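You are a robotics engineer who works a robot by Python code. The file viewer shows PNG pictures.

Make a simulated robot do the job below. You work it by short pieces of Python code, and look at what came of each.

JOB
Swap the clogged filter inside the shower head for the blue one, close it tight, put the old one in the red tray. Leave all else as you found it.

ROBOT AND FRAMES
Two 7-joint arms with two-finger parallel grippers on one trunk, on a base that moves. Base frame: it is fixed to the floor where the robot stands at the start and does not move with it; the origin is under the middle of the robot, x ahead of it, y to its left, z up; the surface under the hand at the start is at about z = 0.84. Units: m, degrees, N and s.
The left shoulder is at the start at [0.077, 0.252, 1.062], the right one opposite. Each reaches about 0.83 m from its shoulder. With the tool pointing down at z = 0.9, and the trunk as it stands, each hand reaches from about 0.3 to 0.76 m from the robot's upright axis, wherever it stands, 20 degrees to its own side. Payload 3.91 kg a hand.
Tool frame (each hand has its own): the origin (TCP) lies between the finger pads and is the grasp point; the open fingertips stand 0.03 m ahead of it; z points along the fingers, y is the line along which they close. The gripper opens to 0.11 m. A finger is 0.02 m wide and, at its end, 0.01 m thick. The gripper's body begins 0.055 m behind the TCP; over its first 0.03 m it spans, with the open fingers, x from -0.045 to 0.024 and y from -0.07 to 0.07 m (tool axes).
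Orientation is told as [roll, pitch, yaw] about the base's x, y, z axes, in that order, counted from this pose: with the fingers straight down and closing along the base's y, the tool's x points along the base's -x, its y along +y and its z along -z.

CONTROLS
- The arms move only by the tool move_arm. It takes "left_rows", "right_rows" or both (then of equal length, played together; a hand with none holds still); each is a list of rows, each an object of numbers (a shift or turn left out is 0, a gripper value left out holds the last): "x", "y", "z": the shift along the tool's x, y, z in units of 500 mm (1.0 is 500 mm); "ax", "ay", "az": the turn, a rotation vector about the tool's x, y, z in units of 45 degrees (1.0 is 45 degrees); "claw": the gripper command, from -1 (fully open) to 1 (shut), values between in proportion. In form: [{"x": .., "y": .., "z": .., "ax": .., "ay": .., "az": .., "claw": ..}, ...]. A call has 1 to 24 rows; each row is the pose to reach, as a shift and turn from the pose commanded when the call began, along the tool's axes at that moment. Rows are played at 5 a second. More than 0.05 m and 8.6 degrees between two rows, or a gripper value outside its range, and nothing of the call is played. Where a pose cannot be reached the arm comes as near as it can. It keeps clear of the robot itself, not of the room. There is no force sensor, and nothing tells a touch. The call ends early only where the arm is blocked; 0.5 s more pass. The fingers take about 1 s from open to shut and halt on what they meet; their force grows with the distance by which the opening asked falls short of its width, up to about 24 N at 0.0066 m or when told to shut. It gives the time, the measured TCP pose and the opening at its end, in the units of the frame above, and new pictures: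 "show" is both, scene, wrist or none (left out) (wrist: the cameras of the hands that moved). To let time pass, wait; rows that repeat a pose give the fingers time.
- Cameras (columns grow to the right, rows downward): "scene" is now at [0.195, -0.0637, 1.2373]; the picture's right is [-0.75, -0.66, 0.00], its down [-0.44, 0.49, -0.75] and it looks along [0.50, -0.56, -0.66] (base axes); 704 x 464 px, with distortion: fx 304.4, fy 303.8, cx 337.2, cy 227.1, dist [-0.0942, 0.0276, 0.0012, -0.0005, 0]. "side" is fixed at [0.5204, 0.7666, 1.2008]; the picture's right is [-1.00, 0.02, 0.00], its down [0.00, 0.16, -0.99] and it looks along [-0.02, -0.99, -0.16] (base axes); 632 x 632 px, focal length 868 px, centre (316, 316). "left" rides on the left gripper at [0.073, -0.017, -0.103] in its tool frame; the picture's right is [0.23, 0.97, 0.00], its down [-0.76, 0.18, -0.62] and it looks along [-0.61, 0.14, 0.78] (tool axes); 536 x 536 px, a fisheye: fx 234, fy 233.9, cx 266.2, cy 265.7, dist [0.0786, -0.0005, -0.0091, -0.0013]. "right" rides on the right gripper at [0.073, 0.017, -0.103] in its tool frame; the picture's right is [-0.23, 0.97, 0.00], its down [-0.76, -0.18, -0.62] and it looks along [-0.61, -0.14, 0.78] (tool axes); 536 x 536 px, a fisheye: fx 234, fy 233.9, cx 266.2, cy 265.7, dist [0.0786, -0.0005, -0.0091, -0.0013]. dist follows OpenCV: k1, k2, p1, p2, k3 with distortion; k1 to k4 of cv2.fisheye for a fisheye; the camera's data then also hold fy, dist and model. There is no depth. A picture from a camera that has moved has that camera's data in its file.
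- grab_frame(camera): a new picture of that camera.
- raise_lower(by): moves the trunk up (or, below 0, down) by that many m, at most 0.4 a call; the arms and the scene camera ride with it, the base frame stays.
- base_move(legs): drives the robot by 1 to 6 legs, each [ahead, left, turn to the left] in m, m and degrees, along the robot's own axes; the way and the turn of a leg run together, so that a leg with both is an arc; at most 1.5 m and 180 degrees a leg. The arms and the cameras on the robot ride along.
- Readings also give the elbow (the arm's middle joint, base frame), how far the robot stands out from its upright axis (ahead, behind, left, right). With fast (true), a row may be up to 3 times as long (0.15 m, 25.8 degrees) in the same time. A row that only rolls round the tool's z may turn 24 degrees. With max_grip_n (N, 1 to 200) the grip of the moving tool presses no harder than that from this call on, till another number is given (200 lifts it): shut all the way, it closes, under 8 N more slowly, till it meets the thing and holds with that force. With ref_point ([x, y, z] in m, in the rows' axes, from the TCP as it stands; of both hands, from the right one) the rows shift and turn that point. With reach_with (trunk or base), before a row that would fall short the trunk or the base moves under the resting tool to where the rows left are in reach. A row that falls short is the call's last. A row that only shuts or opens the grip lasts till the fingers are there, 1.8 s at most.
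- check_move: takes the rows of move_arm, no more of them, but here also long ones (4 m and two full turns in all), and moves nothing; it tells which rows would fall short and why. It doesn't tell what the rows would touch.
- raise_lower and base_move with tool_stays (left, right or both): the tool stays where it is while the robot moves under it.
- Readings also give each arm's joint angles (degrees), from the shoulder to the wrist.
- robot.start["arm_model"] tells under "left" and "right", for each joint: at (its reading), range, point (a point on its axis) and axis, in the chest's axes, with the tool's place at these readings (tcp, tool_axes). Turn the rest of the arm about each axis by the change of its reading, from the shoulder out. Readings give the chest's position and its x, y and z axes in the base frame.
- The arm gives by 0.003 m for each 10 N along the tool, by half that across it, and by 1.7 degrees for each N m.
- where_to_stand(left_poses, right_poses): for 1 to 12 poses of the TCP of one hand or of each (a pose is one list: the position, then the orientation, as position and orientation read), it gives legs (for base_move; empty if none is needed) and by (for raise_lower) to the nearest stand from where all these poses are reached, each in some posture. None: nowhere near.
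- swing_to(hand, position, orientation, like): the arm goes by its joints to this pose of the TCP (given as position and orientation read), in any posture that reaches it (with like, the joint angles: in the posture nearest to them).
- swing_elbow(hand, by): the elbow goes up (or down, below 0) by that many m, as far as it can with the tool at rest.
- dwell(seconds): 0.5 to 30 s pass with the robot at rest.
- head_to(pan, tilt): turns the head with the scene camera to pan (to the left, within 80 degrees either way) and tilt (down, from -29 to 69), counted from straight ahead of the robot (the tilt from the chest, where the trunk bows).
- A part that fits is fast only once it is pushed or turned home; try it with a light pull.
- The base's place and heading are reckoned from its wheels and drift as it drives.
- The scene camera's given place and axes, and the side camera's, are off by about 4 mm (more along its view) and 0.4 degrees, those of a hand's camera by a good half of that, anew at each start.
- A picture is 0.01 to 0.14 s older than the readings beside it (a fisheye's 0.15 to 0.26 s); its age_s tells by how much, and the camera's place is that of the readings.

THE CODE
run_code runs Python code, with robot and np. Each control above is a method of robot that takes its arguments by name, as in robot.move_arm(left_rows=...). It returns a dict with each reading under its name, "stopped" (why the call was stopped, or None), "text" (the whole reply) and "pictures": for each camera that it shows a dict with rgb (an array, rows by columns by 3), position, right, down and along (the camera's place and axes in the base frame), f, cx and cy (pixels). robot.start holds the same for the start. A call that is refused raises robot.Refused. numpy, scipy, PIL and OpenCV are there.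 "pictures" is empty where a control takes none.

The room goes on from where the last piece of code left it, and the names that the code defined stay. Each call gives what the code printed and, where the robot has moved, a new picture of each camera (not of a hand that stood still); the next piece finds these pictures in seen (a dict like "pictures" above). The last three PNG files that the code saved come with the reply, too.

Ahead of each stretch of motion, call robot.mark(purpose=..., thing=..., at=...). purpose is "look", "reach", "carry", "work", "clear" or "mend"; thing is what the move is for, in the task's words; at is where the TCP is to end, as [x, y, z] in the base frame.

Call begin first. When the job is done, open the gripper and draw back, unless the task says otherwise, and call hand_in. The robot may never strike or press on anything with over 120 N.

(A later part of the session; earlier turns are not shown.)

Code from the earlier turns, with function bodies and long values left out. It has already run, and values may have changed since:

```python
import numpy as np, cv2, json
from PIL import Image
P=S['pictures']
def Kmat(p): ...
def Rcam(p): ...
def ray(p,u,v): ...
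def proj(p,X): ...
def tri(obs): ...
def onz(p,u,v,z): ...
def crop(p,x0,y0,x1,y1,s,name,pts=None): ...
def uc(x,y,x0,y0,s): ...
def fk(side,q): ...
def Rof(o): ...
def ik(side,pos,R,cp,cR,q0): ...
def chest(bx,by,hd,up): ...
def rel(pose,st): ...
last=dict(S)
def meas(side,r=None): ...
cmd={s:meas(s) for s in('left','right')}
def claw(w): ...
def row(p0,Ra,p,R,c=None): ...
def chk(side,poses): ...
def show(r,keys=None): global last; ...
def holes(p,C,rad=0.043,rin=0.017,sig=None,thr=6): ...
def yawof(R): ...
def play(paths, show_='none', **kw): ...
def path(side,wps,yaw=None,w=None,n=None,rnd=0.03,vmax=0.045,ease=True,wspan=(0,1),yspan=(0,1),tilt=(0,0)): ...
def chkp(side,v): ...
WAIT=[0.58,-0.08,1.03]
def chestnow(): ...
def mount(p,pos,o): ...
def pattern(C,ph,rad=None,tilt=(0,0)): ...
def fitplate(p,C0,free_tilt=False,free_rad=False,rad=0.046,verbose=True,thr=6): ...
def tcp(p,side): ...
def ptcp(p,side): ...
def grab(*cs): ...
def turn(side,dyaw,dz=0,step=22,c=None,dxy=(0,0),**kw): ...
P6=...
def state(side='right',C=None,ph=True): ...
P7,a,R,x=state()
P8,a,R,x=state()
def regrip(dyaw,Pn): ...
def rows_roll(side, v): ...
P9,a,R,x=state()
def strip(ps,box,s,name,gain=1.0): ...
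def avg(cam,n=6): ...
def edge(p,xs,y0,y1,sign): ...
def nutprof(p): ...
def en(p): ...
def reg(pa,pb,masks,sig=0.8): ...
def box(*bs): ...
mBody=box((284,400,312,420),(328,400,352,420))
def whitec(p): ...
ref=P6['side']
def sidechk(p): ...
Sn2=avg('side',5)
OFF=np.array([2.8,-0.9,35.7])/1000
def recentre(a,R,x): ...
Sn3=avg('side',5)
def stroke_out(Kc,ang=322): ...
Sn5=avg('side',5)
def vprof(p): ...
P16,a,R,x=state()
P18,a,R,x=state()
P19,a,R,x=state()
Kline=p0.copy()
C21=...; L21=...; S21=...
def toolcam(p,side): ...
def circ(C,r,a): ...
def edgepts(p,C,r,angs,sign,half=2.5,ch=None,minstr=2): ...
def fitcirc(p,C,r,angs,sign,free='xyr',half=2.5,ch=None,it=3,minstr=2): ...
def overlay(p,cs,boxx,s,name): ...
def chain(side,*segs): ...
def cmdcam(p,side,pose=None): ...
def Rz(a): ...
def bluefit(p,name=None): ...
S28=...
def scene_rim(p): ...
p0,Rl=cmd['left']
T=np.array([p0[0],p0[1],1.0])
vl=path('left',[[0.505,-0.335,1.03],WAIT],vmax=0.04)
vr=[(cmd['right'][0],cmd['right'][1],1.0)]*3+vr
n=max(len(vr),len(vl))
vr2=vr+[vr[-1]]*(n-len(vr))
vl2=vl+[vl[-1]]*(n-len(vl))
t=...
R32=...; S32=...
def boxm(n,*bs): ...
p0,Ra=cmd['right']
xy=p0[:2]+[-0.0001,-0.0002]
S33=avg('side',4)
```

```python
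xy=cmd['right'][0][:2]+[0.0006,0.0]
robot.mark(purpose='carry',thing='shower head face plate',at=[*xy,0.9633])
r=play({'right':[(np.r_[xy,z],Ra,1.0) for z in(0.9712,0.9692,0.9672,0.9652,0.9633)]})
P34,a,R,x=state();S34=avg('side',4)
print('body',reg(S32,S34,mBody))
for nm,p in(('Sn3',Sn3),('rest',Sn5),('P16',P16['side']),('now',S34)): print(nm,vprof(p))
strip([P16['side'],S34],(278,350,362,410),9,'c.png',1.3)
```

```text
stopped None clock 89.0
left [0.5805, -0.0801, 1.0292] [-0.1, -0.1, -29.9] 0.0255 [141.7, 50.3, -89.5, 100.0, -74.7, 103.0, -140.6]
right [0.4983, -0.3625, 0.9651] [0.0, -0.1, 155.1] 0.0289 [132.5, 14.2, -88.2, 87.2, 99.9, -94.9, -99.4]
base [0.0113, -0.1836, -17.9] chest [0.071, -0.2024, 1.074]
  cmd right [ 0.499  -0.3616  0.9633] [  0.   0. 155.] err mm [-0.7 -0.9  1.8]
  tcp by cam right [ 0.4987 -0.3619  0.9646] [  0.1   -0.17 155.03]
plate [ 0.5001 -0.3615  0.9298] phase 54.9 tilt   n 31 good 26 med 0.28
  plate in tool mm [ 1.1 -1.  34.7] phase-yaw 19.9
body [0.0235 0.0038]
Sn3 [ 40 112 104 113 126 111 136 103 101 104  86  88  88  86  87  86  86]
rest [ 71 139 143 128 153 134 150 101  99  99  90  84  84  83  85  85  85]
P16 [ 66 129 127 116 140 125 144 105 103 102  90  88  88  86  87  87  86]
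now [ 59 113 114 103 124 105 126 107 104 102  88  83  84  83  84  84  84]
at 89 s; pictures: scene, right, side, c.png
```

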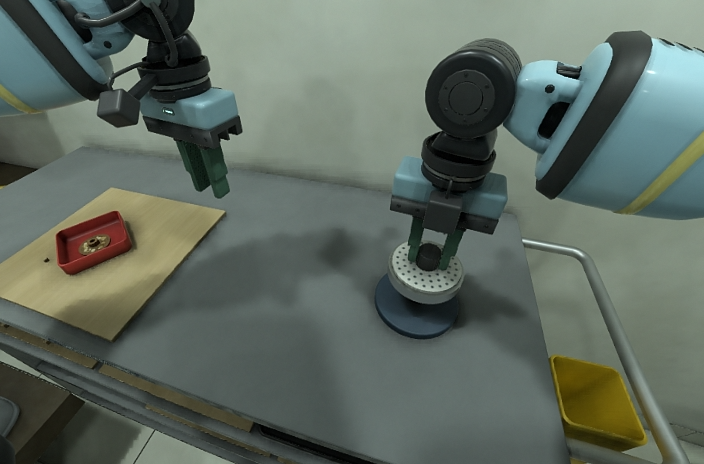

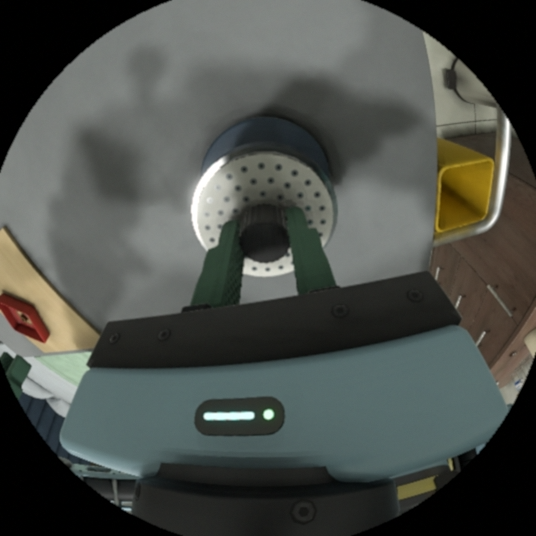

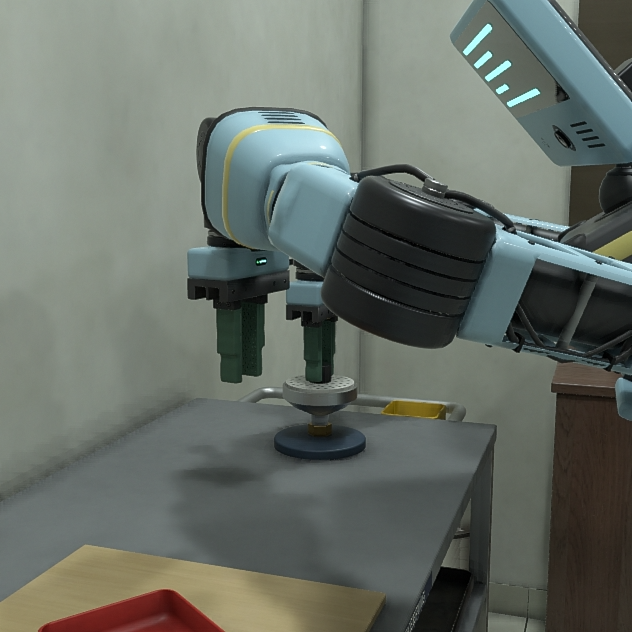

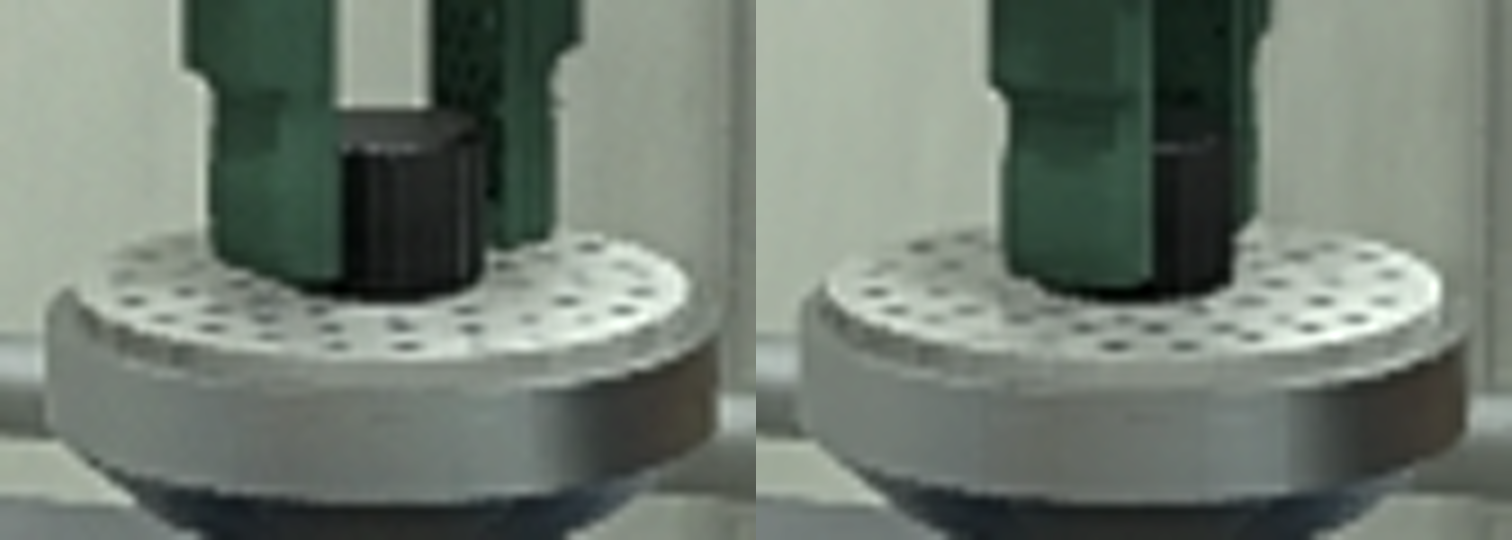

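```python
def turn_about(dyaw,e,dz,step=21,zramp=None):
    p0,Ra=cmd['right'];Ck=p0+Ra@e;n=int(np.ceil(abs(dyaw)/step));o=[]
    for i in range(1,n+1):
        R=Rz(dyaw*i/n)@Ra;z=dz*i/n+(0 if zramp is None else zramp*min(1,i/2))
        o.append((Ck-R@e+[0,0,z],R,1.0))
    return o
def plate_level(p):
    # sub-pixel height of the white face's front edge against the body, in mm above the tight start
    b=reg(ref,p,mBody);g=p['rgb'].astype(float).mean(2);return b
theta=1308.9
e=np.array([-0.0017,-0.0001,0])
v=turn_about(-265,e,-0.001)
robot.mark(purpose='work',thing='shower head face plate',at=list(v[-1][0]))
r=play({'right':v})
P35,a,R,x=state();S35=avg('side',4)
print('body',reg(S32,S35,mBody))
for nm,p in(('Sn2',Sn2),('Sn3',Sn3),('rest',S34),('now',S35)): print(nm,vprof(p))
strip([S34,S35],(278,350,362,445),9,'c.png',1.3)
```

```text
stopped None clock 92.0
left [0.5808, -0.0788, 1.0296] [0.0, -0.1, -29.9] 0.0255 [142.2, 50.4, -89.3, 100.0, -74.4, 103.4, -140.5]
right [0.4998, -0.3602, 0.9631] [0.2, -0.1, -110.3] 0.0289 [149.4, 11.5, -110.2, 87.5, 117.4, -78.4, 160.7]
base [0.0113, -0.1836, -17.9] chest [0.0719, -0.2037, 1.0711]
  cmd right [ 0.4982 -0.3592  0.9623] [   0.    0. -110.] err mm [ 1.6 -1.   0.8]
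  tcp by cam right [ 0.4985 -0.3613  0.9637] [   0.15   -0.15 -110.23]
plate [ 0.4979 -0.3601  0.929 ] phase 30.4 tilt   n 33 good 30 med 0.26
  plate in tool mm [ 1.  -1.  34.6] phase-yaw 20.6
body [-0.0137  0.0238]
Sn2 [ 16  52 123 116 117 134 115 140  88  90  69  87  86  85  85  85  85]
Sn3 [ 40 112 104 113 126 111 136 103 101 104  86  88  88  86  87  86  86]
rest [ 59 113 114 103 124 105 126 107 104 102  88  83  84  83  84  84  84]
now [ 26  87 112 126 111 119 125 111  95  97  91  83  84  83  84  84  84]
at 92 s; pictures: scene, right, side, c.png
```

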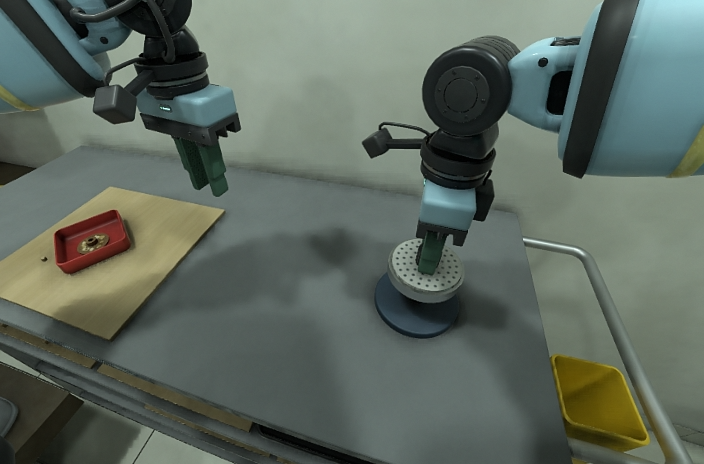

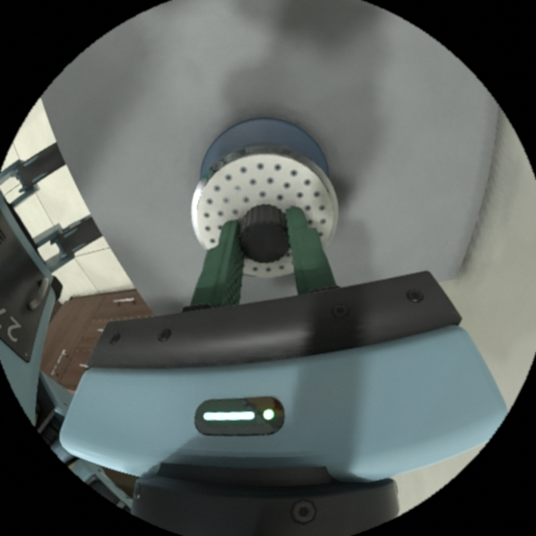

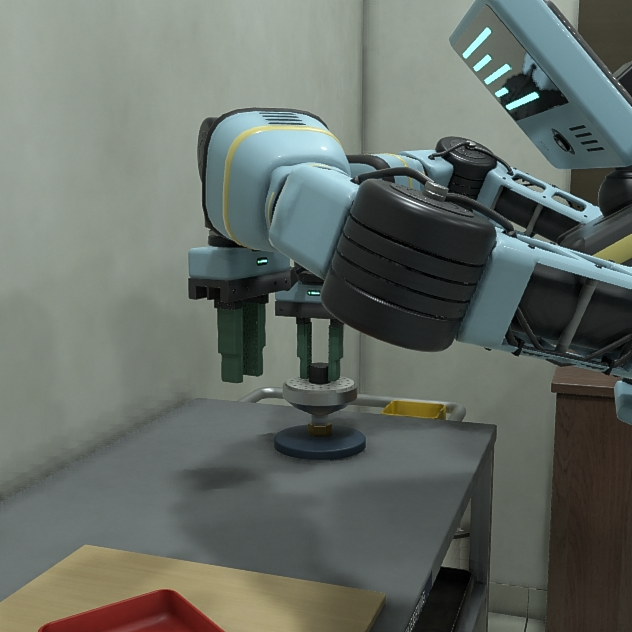

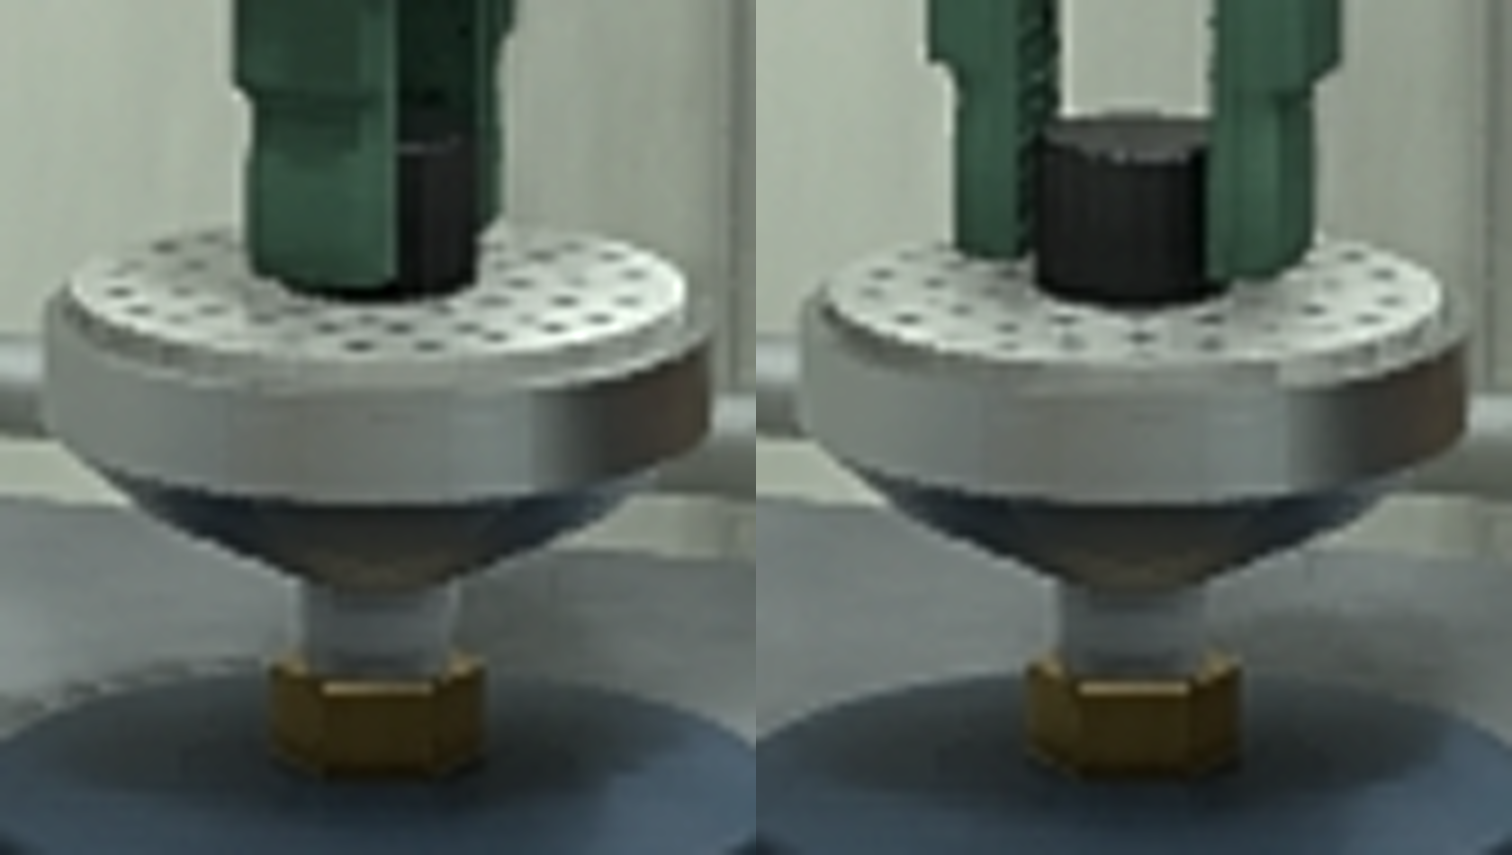

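```python
theta=1044.4
def stroke_in(Kc,ang=324,back=324,push=0.001):
    robot.mark(purpose='work',thing='shower head face plate',at=list(Kc))
    p0,Ra=cmd['right']
    v=regrip(back,Kc)[:-1];v[0]=(p0,Ra,v[0][2])
    play({'right':v})
    Q,a,R,x=state();d=recentre(a,R,x);print('recentre',d*1000)
    if np.linalg.norm(d)>0.005: return None
    Kc=Kc+d*0.9;Ra=cmd['right'][1]
    play({'right':[(Kc,Ra,1.0)]})
    Q,a,R,x0=state();e=R.T@(x0[:3]-a)-OFF;e[2]=0;e[1]=0;print('ecc',e*1000)
    v=turn_about(-ang,e*0.8,-0.00115*ang/322,step=22,zramp=-push)
    robot.mark(purpose='work',thing='shower head face plate',at=list(v[-1][0]))
    play({'right':v})
    Q,a,R,x=state();Sa=avg('side',3)
    print('plate turned',((x[3]-x0[3]+ang+30)%60-30-ang).round(1),'body',reg(S32,Sa,mBody));print(vprof(Sa))
    return Kc,Sa,Q,x
o1=stroke_in(np.array([0.4980,-0.3610,0.9634]))
strip([S35,o1[1]],(278,350,362,445),9,'c.png',1.3)
```

```text
Traceback (most recent call last):
  File "code54", line 19, in <module>
    o1=stroke_in(np.array([0.4980,-0.3610,0.9634]))
  File "code54", line 7, in stroke_in
    play({'right':v})
    ~~~~^^^^^^^^^^^^^
  File "code11", line 13, in play
    r=robot.move_arm(**a,show=show_,**kw)
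Refused: row 2 steps farther than a row can; nothing moved
at 92 s; pictures: scene, side
```

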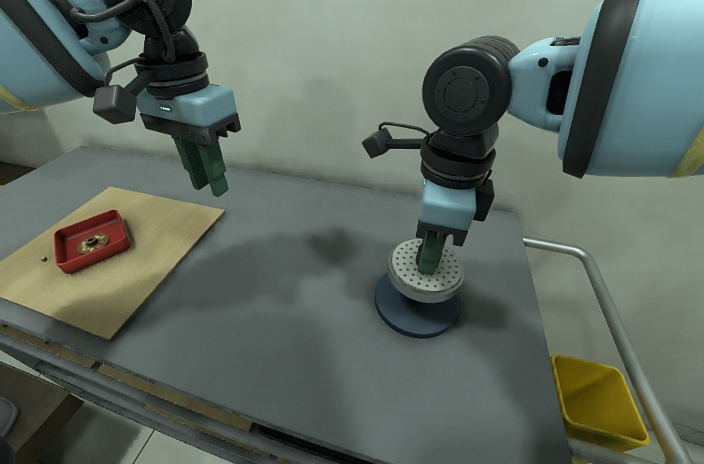

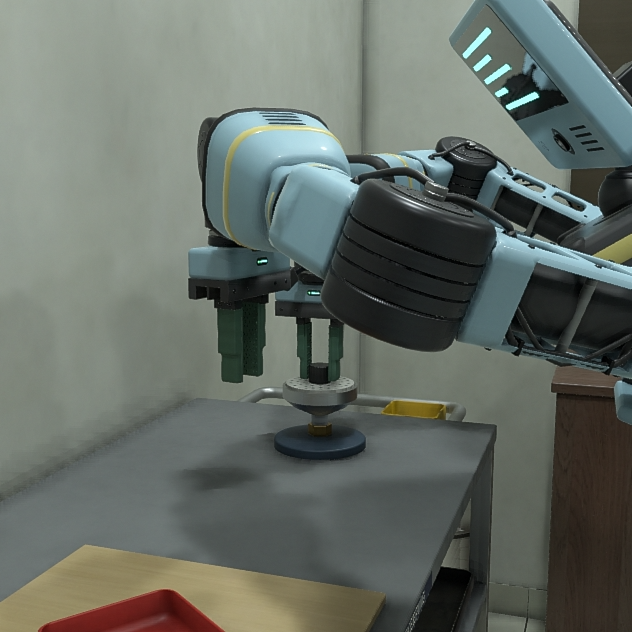

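```python
def stroke_in(Kc,ang=324,back=324,push=0.001):
    robot.mark(purpose='work',thing='shower head face plate',at=list(Kc))
    p0,Ra=cmd['right']
    v=regrip(back,Kc)[:-1];n=len(v)
    v=[(p0+(Kc-p0)*i/(n-1),R,c) for i,(p,R,c) in enumerate(v)]
    play({'right':v})
    Q,a,R,x=state();d=recentre(a,R,x);print('recentre',d*1000)
    if np.linalg.norm(d)>0.005: return None
    Kc=Kc+d*0.9;Ra=cmd['right'][1]
    play({'right':[(Kc,Ra,1.0)]})
    Q,a,R,x0=state();e=R.T@(x0[:3]-a)-OFF;e[2]=0;e[1]=0;print('ecc',e*1000)
    v=turn_about(-ang,e*0.8,-0.00115*ang/322-push,step=22)
    robot.mark(purpose='work',thing='shower head face plate',at=list(v[-1][0]))
    play({'right':v})
    Q,a,R,x=state();Sa=avg('side',3)
    print('plate turned',((x[3]-x0[3]+ang+30)%60-30-ang).round(1),'body',reg(S32,Sa,mBody));print(vprof(Sa))
    return Kc,Sa,Q,x
o1=stroke_in(np.array([0.4980,-0.3610,0.9634]))
strip([S35,o1[1]],(278,350,362,445),9,'c.png',1.3)
```

```text
stopped None clock 95.8
left [0.581, -0.0783, 1.0293] [-0.1, -0.1, -29.9] 0.0255 [142.1, 50.4, -89.3, 100.0, -74.4, 103.3, -140.5]
right [0.497, -0.3611, 0.9634] [0.0, 0.0, -146.0] 0.0357 [130.5, 14.1, -85.0, 87.6, 97.8, -97.3, -157.6]
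base [0.0113, -0.1836, -17.9] chest [0.0707, -0.2021, 1.0711]
  cmd right [ 0.498  -0.361   0.9634] [   0.    0. -146.] err mm [-1.  -0.1  0. ]
  tcp by cam right [ 0.4971 -0.3605  0.9637] [  -0.06   -0.04 -145.87]
plate [ 0.4985 -0.3598  0.9291] phase 30.3 tilt   n 32 good 28 med 0.24
  plate in tool mm [ 1.6  0.2 34.6] phase-yaw 56.2
recentre [-0.4221 -1.5886 -0.0004]
stopped None clock 96.4
left [0.5813, -0.0796, 1.0291] [-0.1, -0.1, -29.9] 0.0255 [142.1, 50.4, -89.3, 100.0, -74.4, 103.3, -140.5]
right [0.4973, -0.3629, 0.9632] [0.0, 0.0, -146.0] 0.0286 [130.5, 14.3, -85.0, 87.8, 97.7, -97.2, -157.6]
base [0.0113, -0.1835, -17.9] chest [0.0708, -0.2018, 1.0711]
  cmd right [ 0.4976 -0.3624  0.9634] [   0.    0. -146.] err mm [-0.3 -0.5 -0.2]
  tcp by cam right [ 0.4986 -0.3625  0.9635] [   0.01    0.06 -146.05]
plate [ 0.4999 -0.3606  0.9292] phase 30.2 tilt   n 32 good 31 med 0.25
  plate in tool mm [ 2.1 -0.9 34.4] phase-yaw 56.3
ecc [-0.6897  0.      0.    ]
stopped None clock 99.9
left [0.5812, -0.0799, 1.0289] [-0.1, 0.0, -29.9] 0.0255 [142.1, 50.4, -89.3, 100.0, -74.4, 103.3, -140.5]
right [0.4986, -0.3619, 0.9623] [0.1, 0.1, -109.9] 0.0286 [148.4, 12.2, -109.1, 87.8, 116.4, -78.9, 160.8]
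base [0.0113, -0.1836, -17.9] chest [0.0708, -0.202, 1.071]
  cmd right [ 0.4974 -0.3622  0.9612] [   0.    0. -110.] err mm [1.2 0.3 1.1]
  tcp by cam right [ 0.4975 -0.3626  0.962 ] [   0.17    0.17 -109.91]
plate [ 0.4975 -0.3603  0.9276] phase 6.5 tilt   n 33 good 31 med 0.22
  plate in tool mm [ 2.  -0.9 34.4] phase-yaw 56.4
plate turned -323.8 body [-0.109  -0.0117]
[ 13  36 112 105 128 119 117 141 100  91  65  90  89  87  87  87  87]
at 100 s; pictures: scene, side, c.png
```

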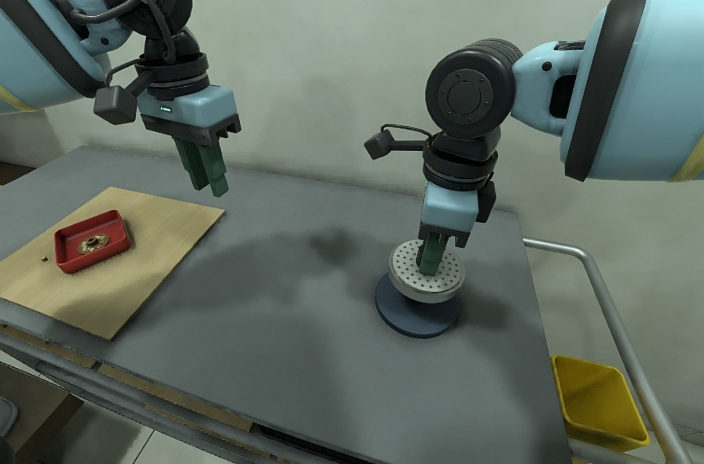

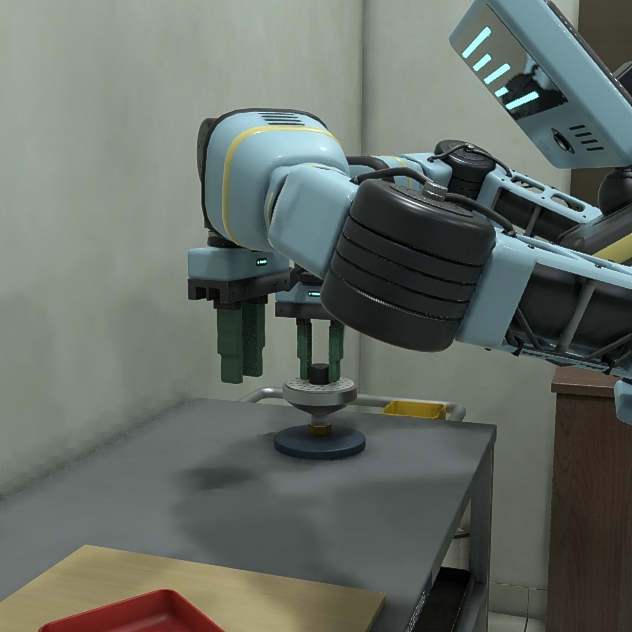

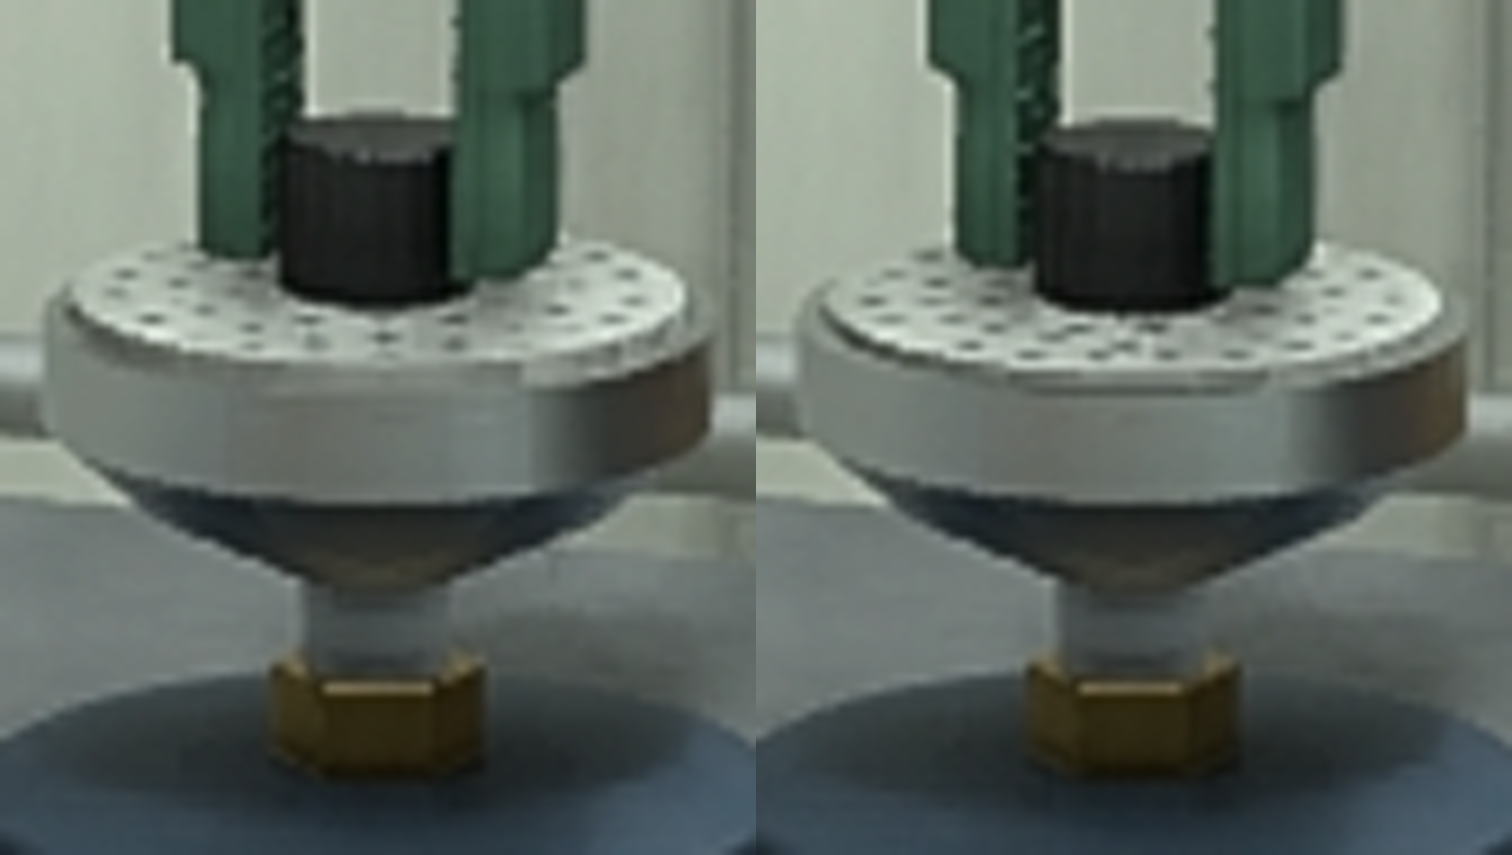

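```python
theta=720.5
o2=stroke_in(np.array([0.4975,-0.3622,0.9628]))
for nm,p in(('P0',P['side']),('P7',P7['side']),('P8',P8['side']),('now',o2[1])): print(nm,vprof(p))
sidechk(o2[1])
strip([P9['side'],o2[1]],(278,350,362,445),9,'c.png',1.3)
```

```text
stopped None clock 103.6
left [0.5812, -0.0798, 1.0292] [-0.1, -0.1, -29.9] 0.0255 [142.0, 50.4, -89.3, 100.0, -74.5, 103.3, -140.5]
right [0.4973, -0.3621, 0.9619] [-0.1, -0.1, -145.8] 0.0358 [130.5, 14.3, -85.4, 87.8, 97.9, -97.1, -157.8]
base [0.0113, -0.1836, -17.9] chest [0.0723, -0.2036, 1.0723]
  cmd right [ 0.4975 -0.3622  0.9628] [   0.    0. -146.] err mm [-0.2  0.1 -0.9]
  tcp by cam right [ 0.4969 -0.3623  0.9627] [   0.     -0.16 -145.69]
plate [ 0.4988 -0.3603  0.9279] phase 8.9 tilt   n 33 good 27 med 0.24
  plate in tool mm [ 2.7 -0.5 34.8] phase-yaw 34.6
recentre [ 0.173  -0.3484  0.0002]
stopped None clock 104.5
left [0.5812, -0.08, 1.0291] [-0.1, -0.1, -29.9] 0.0255 [142.0, 50.4, -89.3, 100.0, -74.5, 103.3, -140.5]
right [0.4977, -0.3626, 0.9618] [0.0, -0.1, -145.8] 0.0286 [130.5, 14.3, -85.4, 87.8, 97.8, -97.1, -157.9]
base [0.0113, -0.1836, -17.9] chest [0.0723, -0.2037, 1.0723]
  cmd right [ 0.4977 -0.3625  0.9628] [   0.    0. -146.] err mm [ 0.  -0.1 -1. ]
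  tcp by cam right [ 0.4972 -0.3629  0.9628] [   0.09   -0.15 -145.7 ]
plate [ 0.4989 -0.3607  0.9283] phase 6.4 tilt   n 33 good 31 med 0.27
  plate in tool mm [ 2.8 -0.9 34.5] phase-yaw 32.1
ecc [-0.0408  0.      0.    ]
stopped None clock 107.9
left [0.5812, -0.0801, 1.0288] [-0.1, 0.0, -29.9] 0.0255 [141.8, 50.4, -89.5, 100.1, -74.6, 103.0, -140.5]
right [0.498, -0.3641, 0.9609] [0.1, -0.3, -110.3] 0.0285 [147.6, 12.2, -108.8, 87.8, 115.6, -79.2, 161.2]
base [0.0113, -0.1836, -17.9] chest [0.0721, -0.2025, 1.0743]
  cmd right [ 0.4976 -0.3625  0.9606] [   0.    0. -110.] err mm [ 0.4 -1.6  0.3]
  tcp by cam right [ 0.4989 -0.3644  0.9609] [   0.22   -0.18 -110.19]
plate [ 0.499  -0.3617  0.9262] phase 41.9 tilt   n 34 good 32 med 0.23
  plate in tool mm [ 2.7 -0.9 34.7] phase-yaw 32.1
plate turned -324.5 body [-0.2619 -0.0687]
[ 17  12  49 133 110 129 132 119 157  77  48  89  86  84  85  84  84]
P0 [ 24  22  16  53 135 130 138 147 128 160  86  80  89  89  88  88  89]
P7 [ 39  13  11  64 106 117 114 139 126 143  73  90  89  88  88  88  87]
P8 [ 19   8  37 109 103 123 125 118 144  98  87  85  88  88  88  87  87]
now [ 17  12  49 133 110 129 132 119 157  77  48  89  86  84  85  84  84]
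  body [-0.06 -0.59] base [ 0.11 -0.56] plate edge -0.85 turned deg 119
at 108 s; pictures: scene, side, c.png
```

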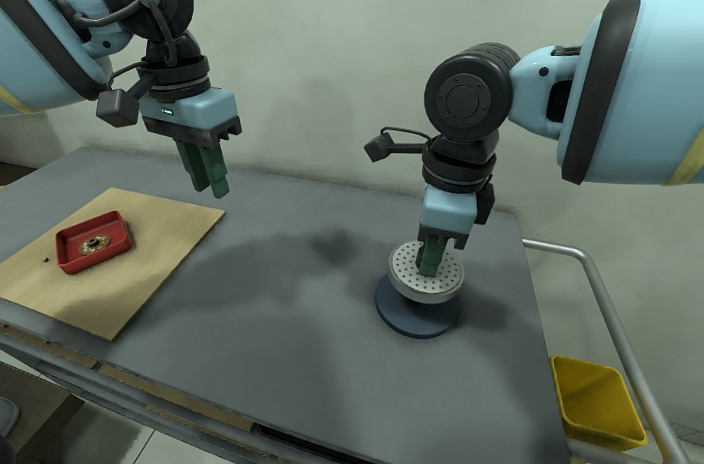

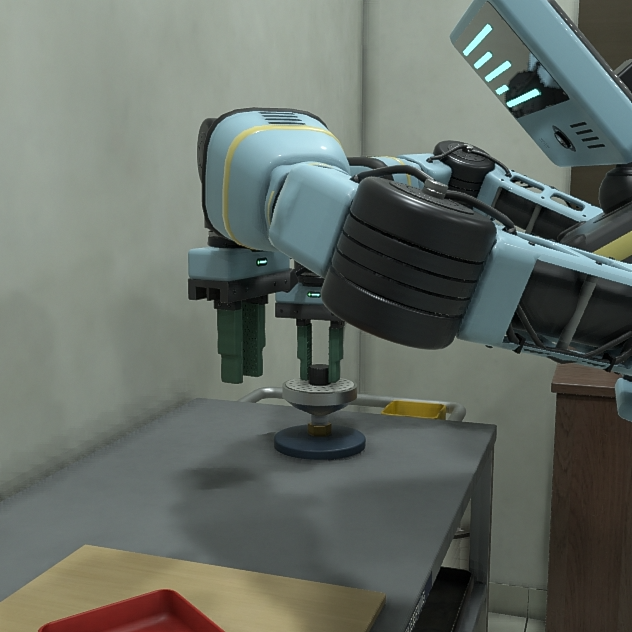

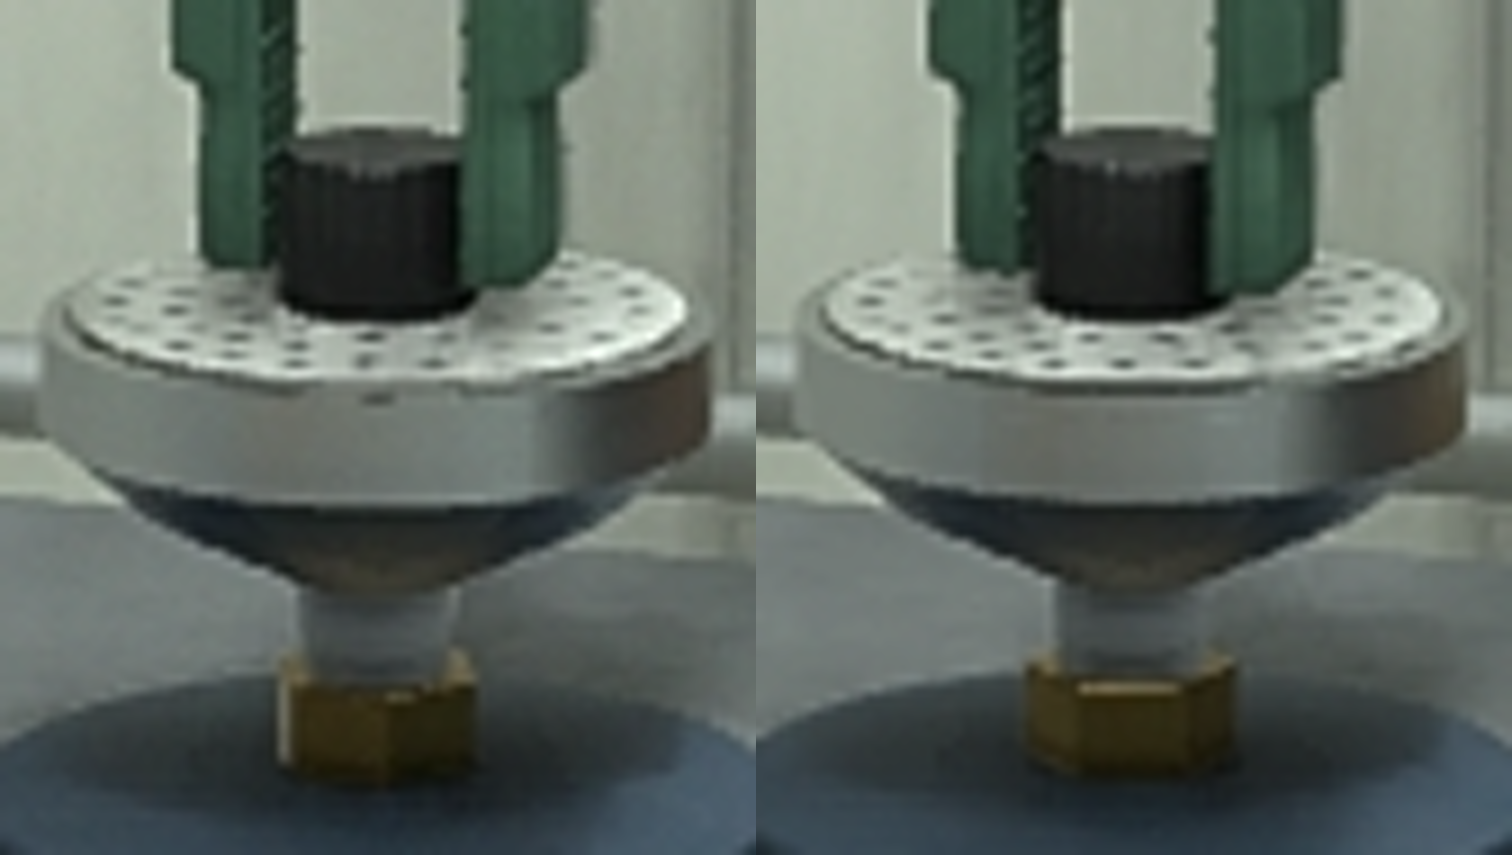

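```python
theta=396.0
o3=stroke_in(np.array([0.4978,-0.3627,0.9617]),ang=110,back=300,push=0.002)
sidechk(o3[1])
Image.fromarray(np.hstack([en(P9['side']),en(o2[1]),en(o3[1])])).save('b.png')
strip([P6['side'],o3[1]],(278,350,362,445),9,'c.png',1.3)
```

```text
stopped None clock 111.5
left [0.5812, -0.08, 1.0289] [-0.1, 0.0, -29.9] 0.0255 [141.7, 50.4, -89.5, 100.1, -74.6, 103.0, -140.5]
right [0.4974, -0.3619, 0.9619] [0.0, -0.2, -169.9] 0.0356 [130.5, 14.4, -86.1, 87.8, 98.0, -96.4, -133.7]
base [0.0113, -0.1836, -17.9] chest [0.0721, -0.2023, 1.0746]
  cmd right [ 0.4978 -0.3627  0.9617] [   0.    0. -170.] err mm [-0.4  0.8  0.2]
  tcp by cam right [ 0.4977 -0.3633  0.9616] [  -0.08   -0.15 -170.01]
plate [ 0.5003 -0.3616  0.9277] phase 42.1 tilt   n 31 good 30 med 0.26
  plate in tool mm [ 3.  -1.2 34. ] phase-yaw 32.2
recentre [ 0.1646  0.3132 -0.0002]
stopped None clock 112.1
left [0.5812, -0.0799, 1.0291] [-0.1, -0.1, -29.9] 0.0255 [141.8, 50.5, -89.5, 100.1, -74.6, 103.0, -140.5]
right [0.4973, -0.3617, 0.9621] [0.0, -0.2, -170.0] 0.0288 [130.5, 14.4, -86.1, 87.8, 98.1, -96.3, -133.7]
base [0.0113, -0.1836, -17.9] chest [0.072, -0.2023, 1.0746]
  cmd right [ 0.4979 -0.3624  0.9617] [   0.    0. -170.] err mm [-0.6  0.7  0.4]
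  tcp by cam right [ 0.4976 -0.3631  0.9618] [  -0.11   -0.14 -170.03]
plate [ 0.5002 -0.3617  0.9273] phase 42.1 tilt   n 31 good 31 med 0.20
  plate in tool mm [ 2.9 -0.9 34.5] phase-yaw 32.1
ecc [0.0698 0.     0.    ]
stopped None clock 113.6
left [0.5815, -0.0797, 1.0288] [-0.1, 0.0, -29.9] 0.0255 [141.6, 50.5, -89.5, 100.2, -74.7, 102.9, -140.5]
right [0.4986, -0.3612, 0.9619] [-0.1, -0.2, 79.9] 0.0288 [134.5, 14.4, -91.5, 87.8, 101.9, -91.7, -24.4]
base [0.0114, -0.1836, -17.9] chest [0.0714, -0.2017, 1.0759]
  cmd right [ 0.498  -0.3624  0.9593] [ 0.  0. 80.] err mm [0.6 1.2 2.6]
  tcp by cam right [ 0.4985 -0.3616  0.9613] [-0.08 -0.23 79.99]
plate [ 0.499  -0.3644  0.9268] phase 52.0 tilt   n 27 good 23 med 0.24
  plate in tool mm [ 2.9 -0.9 34.5] phase-yaw 32.0
plate turned -110.0 body [-0.1984 -0.057 ]
[ 19  13  33 106 108 127 116 132 143 109  52  92  90  88  88  88  88]
  body [ 0.06 -0.56] base [-0.05 -0.72] plate edge -0.63 turned deg 48
at 114 s; pictures: scene, right, side, b.png, c.png
```

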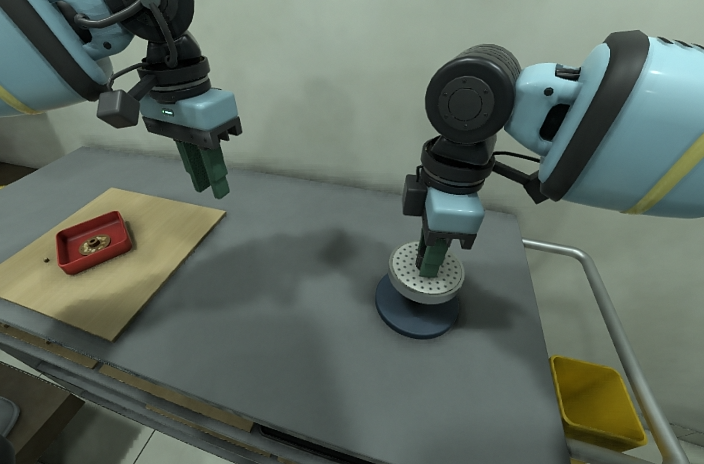

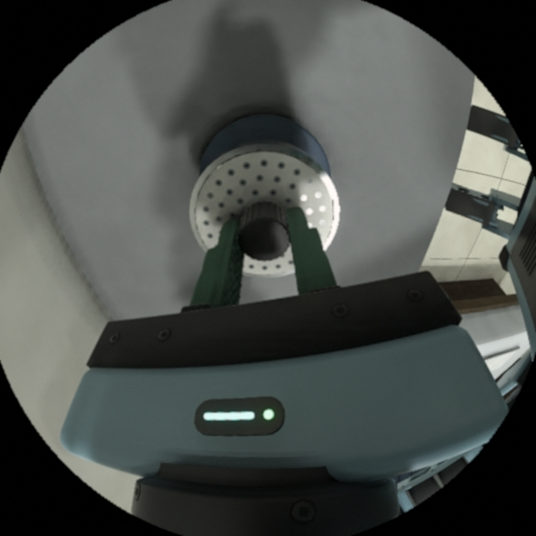

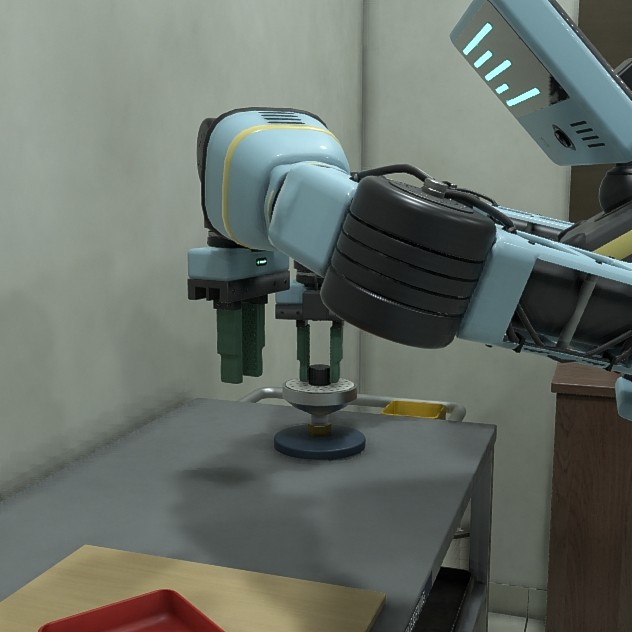

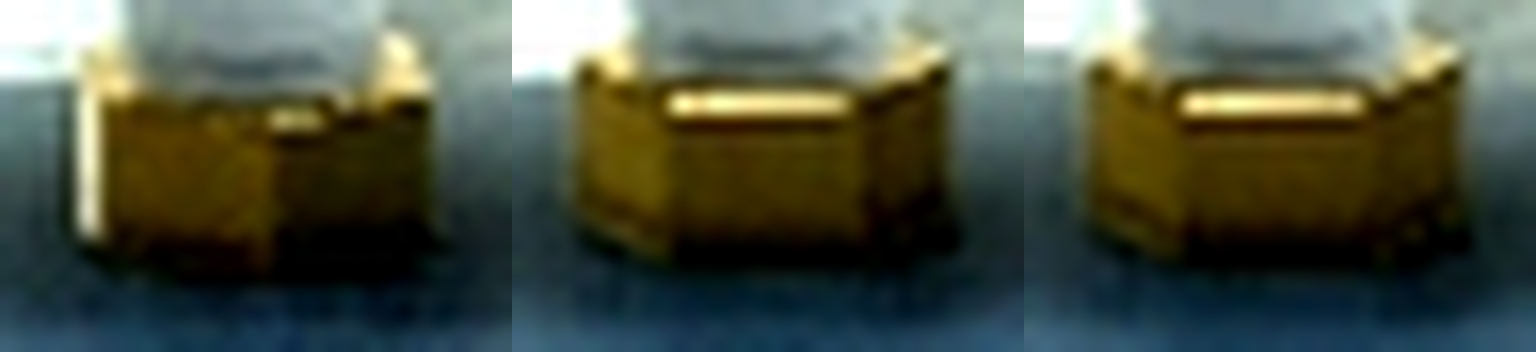

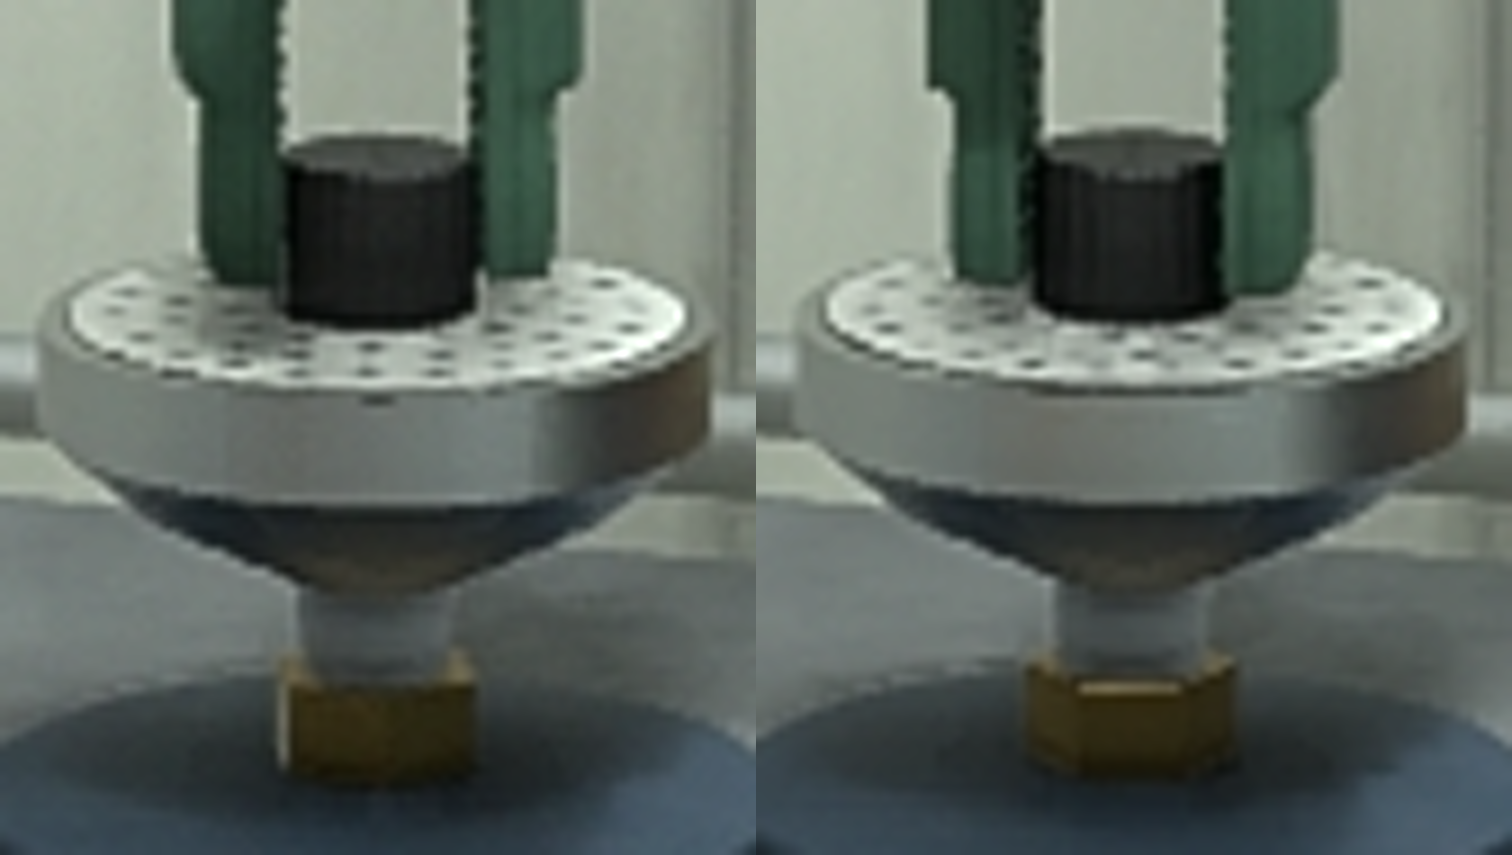

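```python
theta=286.0;lastx=o3[3];lastS=o3[1]
def tighten(ang,dz=0,step=12):
    global theta,lastx,lastS
    v=turn('right',-ang,dz=dz,step=step)
    robot.mark(purpose='work',thing='shower head face plate',at=list(v[-1][0]))
    play({'right':v})
    Q,a,R,x=state();Sa=avg('side',4)
    dth=(x[3]-lastx[3]+ang+15)%60-15-ang;theta+=dth
    print('plate turned %.1f of %.0f, theta %.1f, in %.0f'%(dth,-ang,theta,1308.9-theta));sidechk(Sa);print(vprof(Sa))
    Image.fromarray(np.hstack([en(P9['side']),en(lastS),en(Sa)])).save('b.png')
    lastx,lastS=x,Sa
    return Q
Q=tighten(58,dz=-0.0003,step=15)
```

```text
stopped None clock 114.7
left [0.5811, -0.0799, 1.0294] [-0.1, -0.1, -29.9] 0.0255 [142.3, 50.3, -89.2, 99.9, -74.3, 103.5, -140.5]
right [0.4995, -0.3614, 0.9606] [0.1, -0.3, 22.2] 0.0287 [138.6, 14.4, -96.0, 87.9, 105.7, -88.5, 32.4]
base [0.0113, -0.1836, -17.9] chest [0.0719, -0.2028, 1.0708]
  cmd right [ 0.498  -0.3624  0.959 ] [ 0.  0. 22.] err mm [1.5 1.  1.6]
  tcp by cam right [ 0.4983 -0.363   0.9618] [ 0.15 -0.26 22.13]
plate [ 0.4963 -0.3646  0.9272] phase 55.5 tilt   n 31 good 31 med 0.19
  plate in tool mm [ 2.5 -0.9 34.6] phase-yaw 33.4
plate turned -56.5 of -58, theta 229.5, in 1079
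  body [ 0.09 -0.58] base [-0.01 -0.65] plate edge -0.45 turned deg -26
[ 35  22  17  72  95 111  96 126 136 117  54  92  90  88  88  88  87]
at 115 s; pictures: scene, right, side, b.png
```

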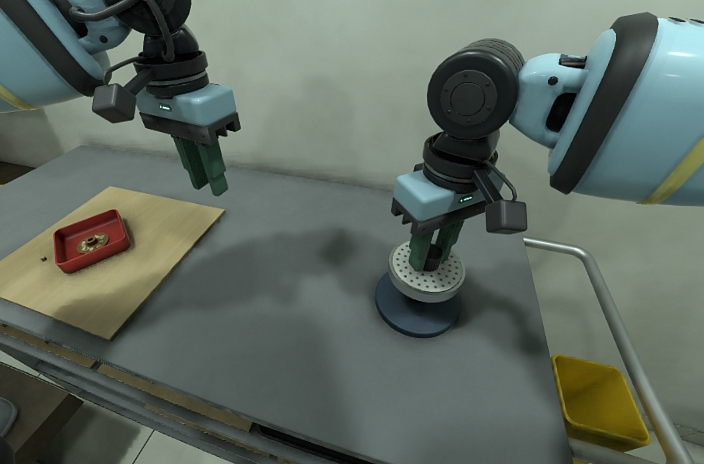

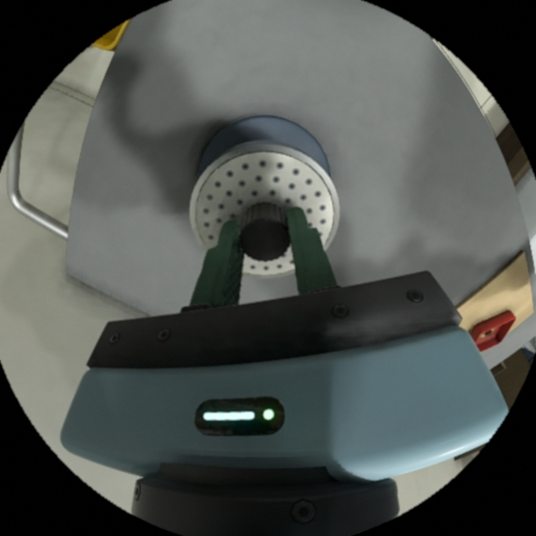

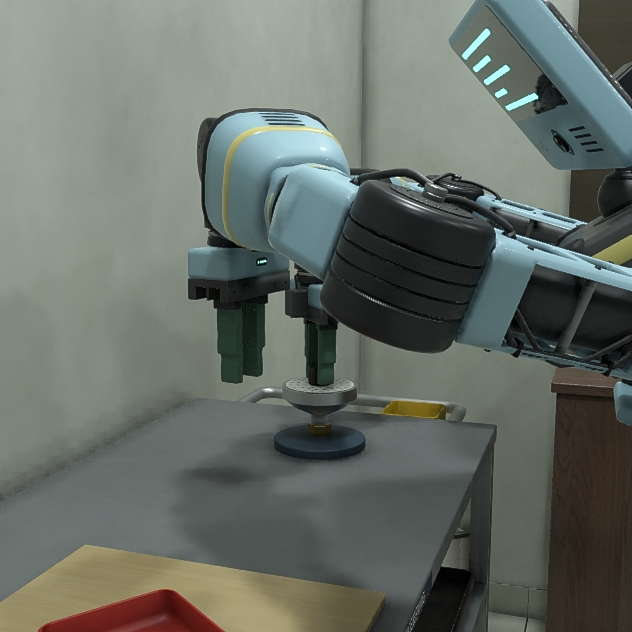

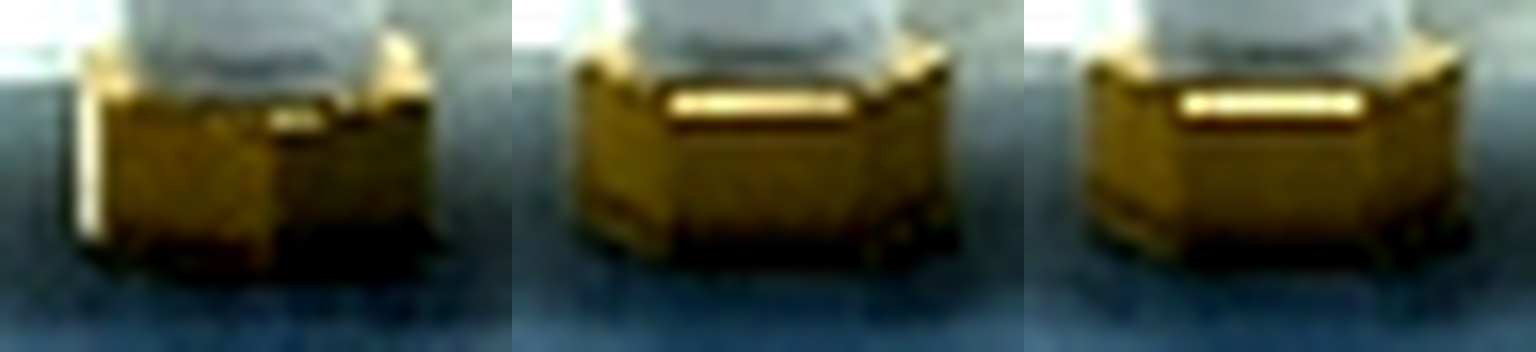

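```python
Q=tighten(24,step=8)
```

```text
stopped None clock 115.7
left [0.5811, -0.0801, 1.0288] [-0.1, 0.0, -29.9] 0.0255 [142.0, 50.4, -89.3, 100.0, -74.5, 103.3, -140.5]
right [0.4978, -0.3612, 0.9602] [-0.1, 0.0, -1.4] 0.0289 [139.7, 14.1, -97.8, 87.9, 106.9, -87.3, 55.8]
base [0.0113, -0.1836, -17.9] chest [0.0724, -0.2038, 1.0715]
  cmd right [ 0.498  -0.3624  0.959 ] [ 0.  0. -2.] err mm [-0.2  1.2  1.2]
  tcp by cam right [ 0.4975 -0.3626  0.9597] [-0.03 -0.07 -1.48]
plate [ 0.4966 -0.3636  0.9257] phase 50.7 tilt   n 31 good 30 med 0.20
  plate in tool mm [ 0.8 -1.  34. ] phase-yaw 52.2
plate turned -4.8 of -24, theta 224.7, in 1084
  body [ 0.03 -0.59] base [-0.01 -0.6 ] plate edge -0.41 turned deg -41
[ 41  37  21  74  92 107 102 142 141 130  65  86  86  84  85  85  85]
at 116 s; pictures: scene, right, side, b.png
```

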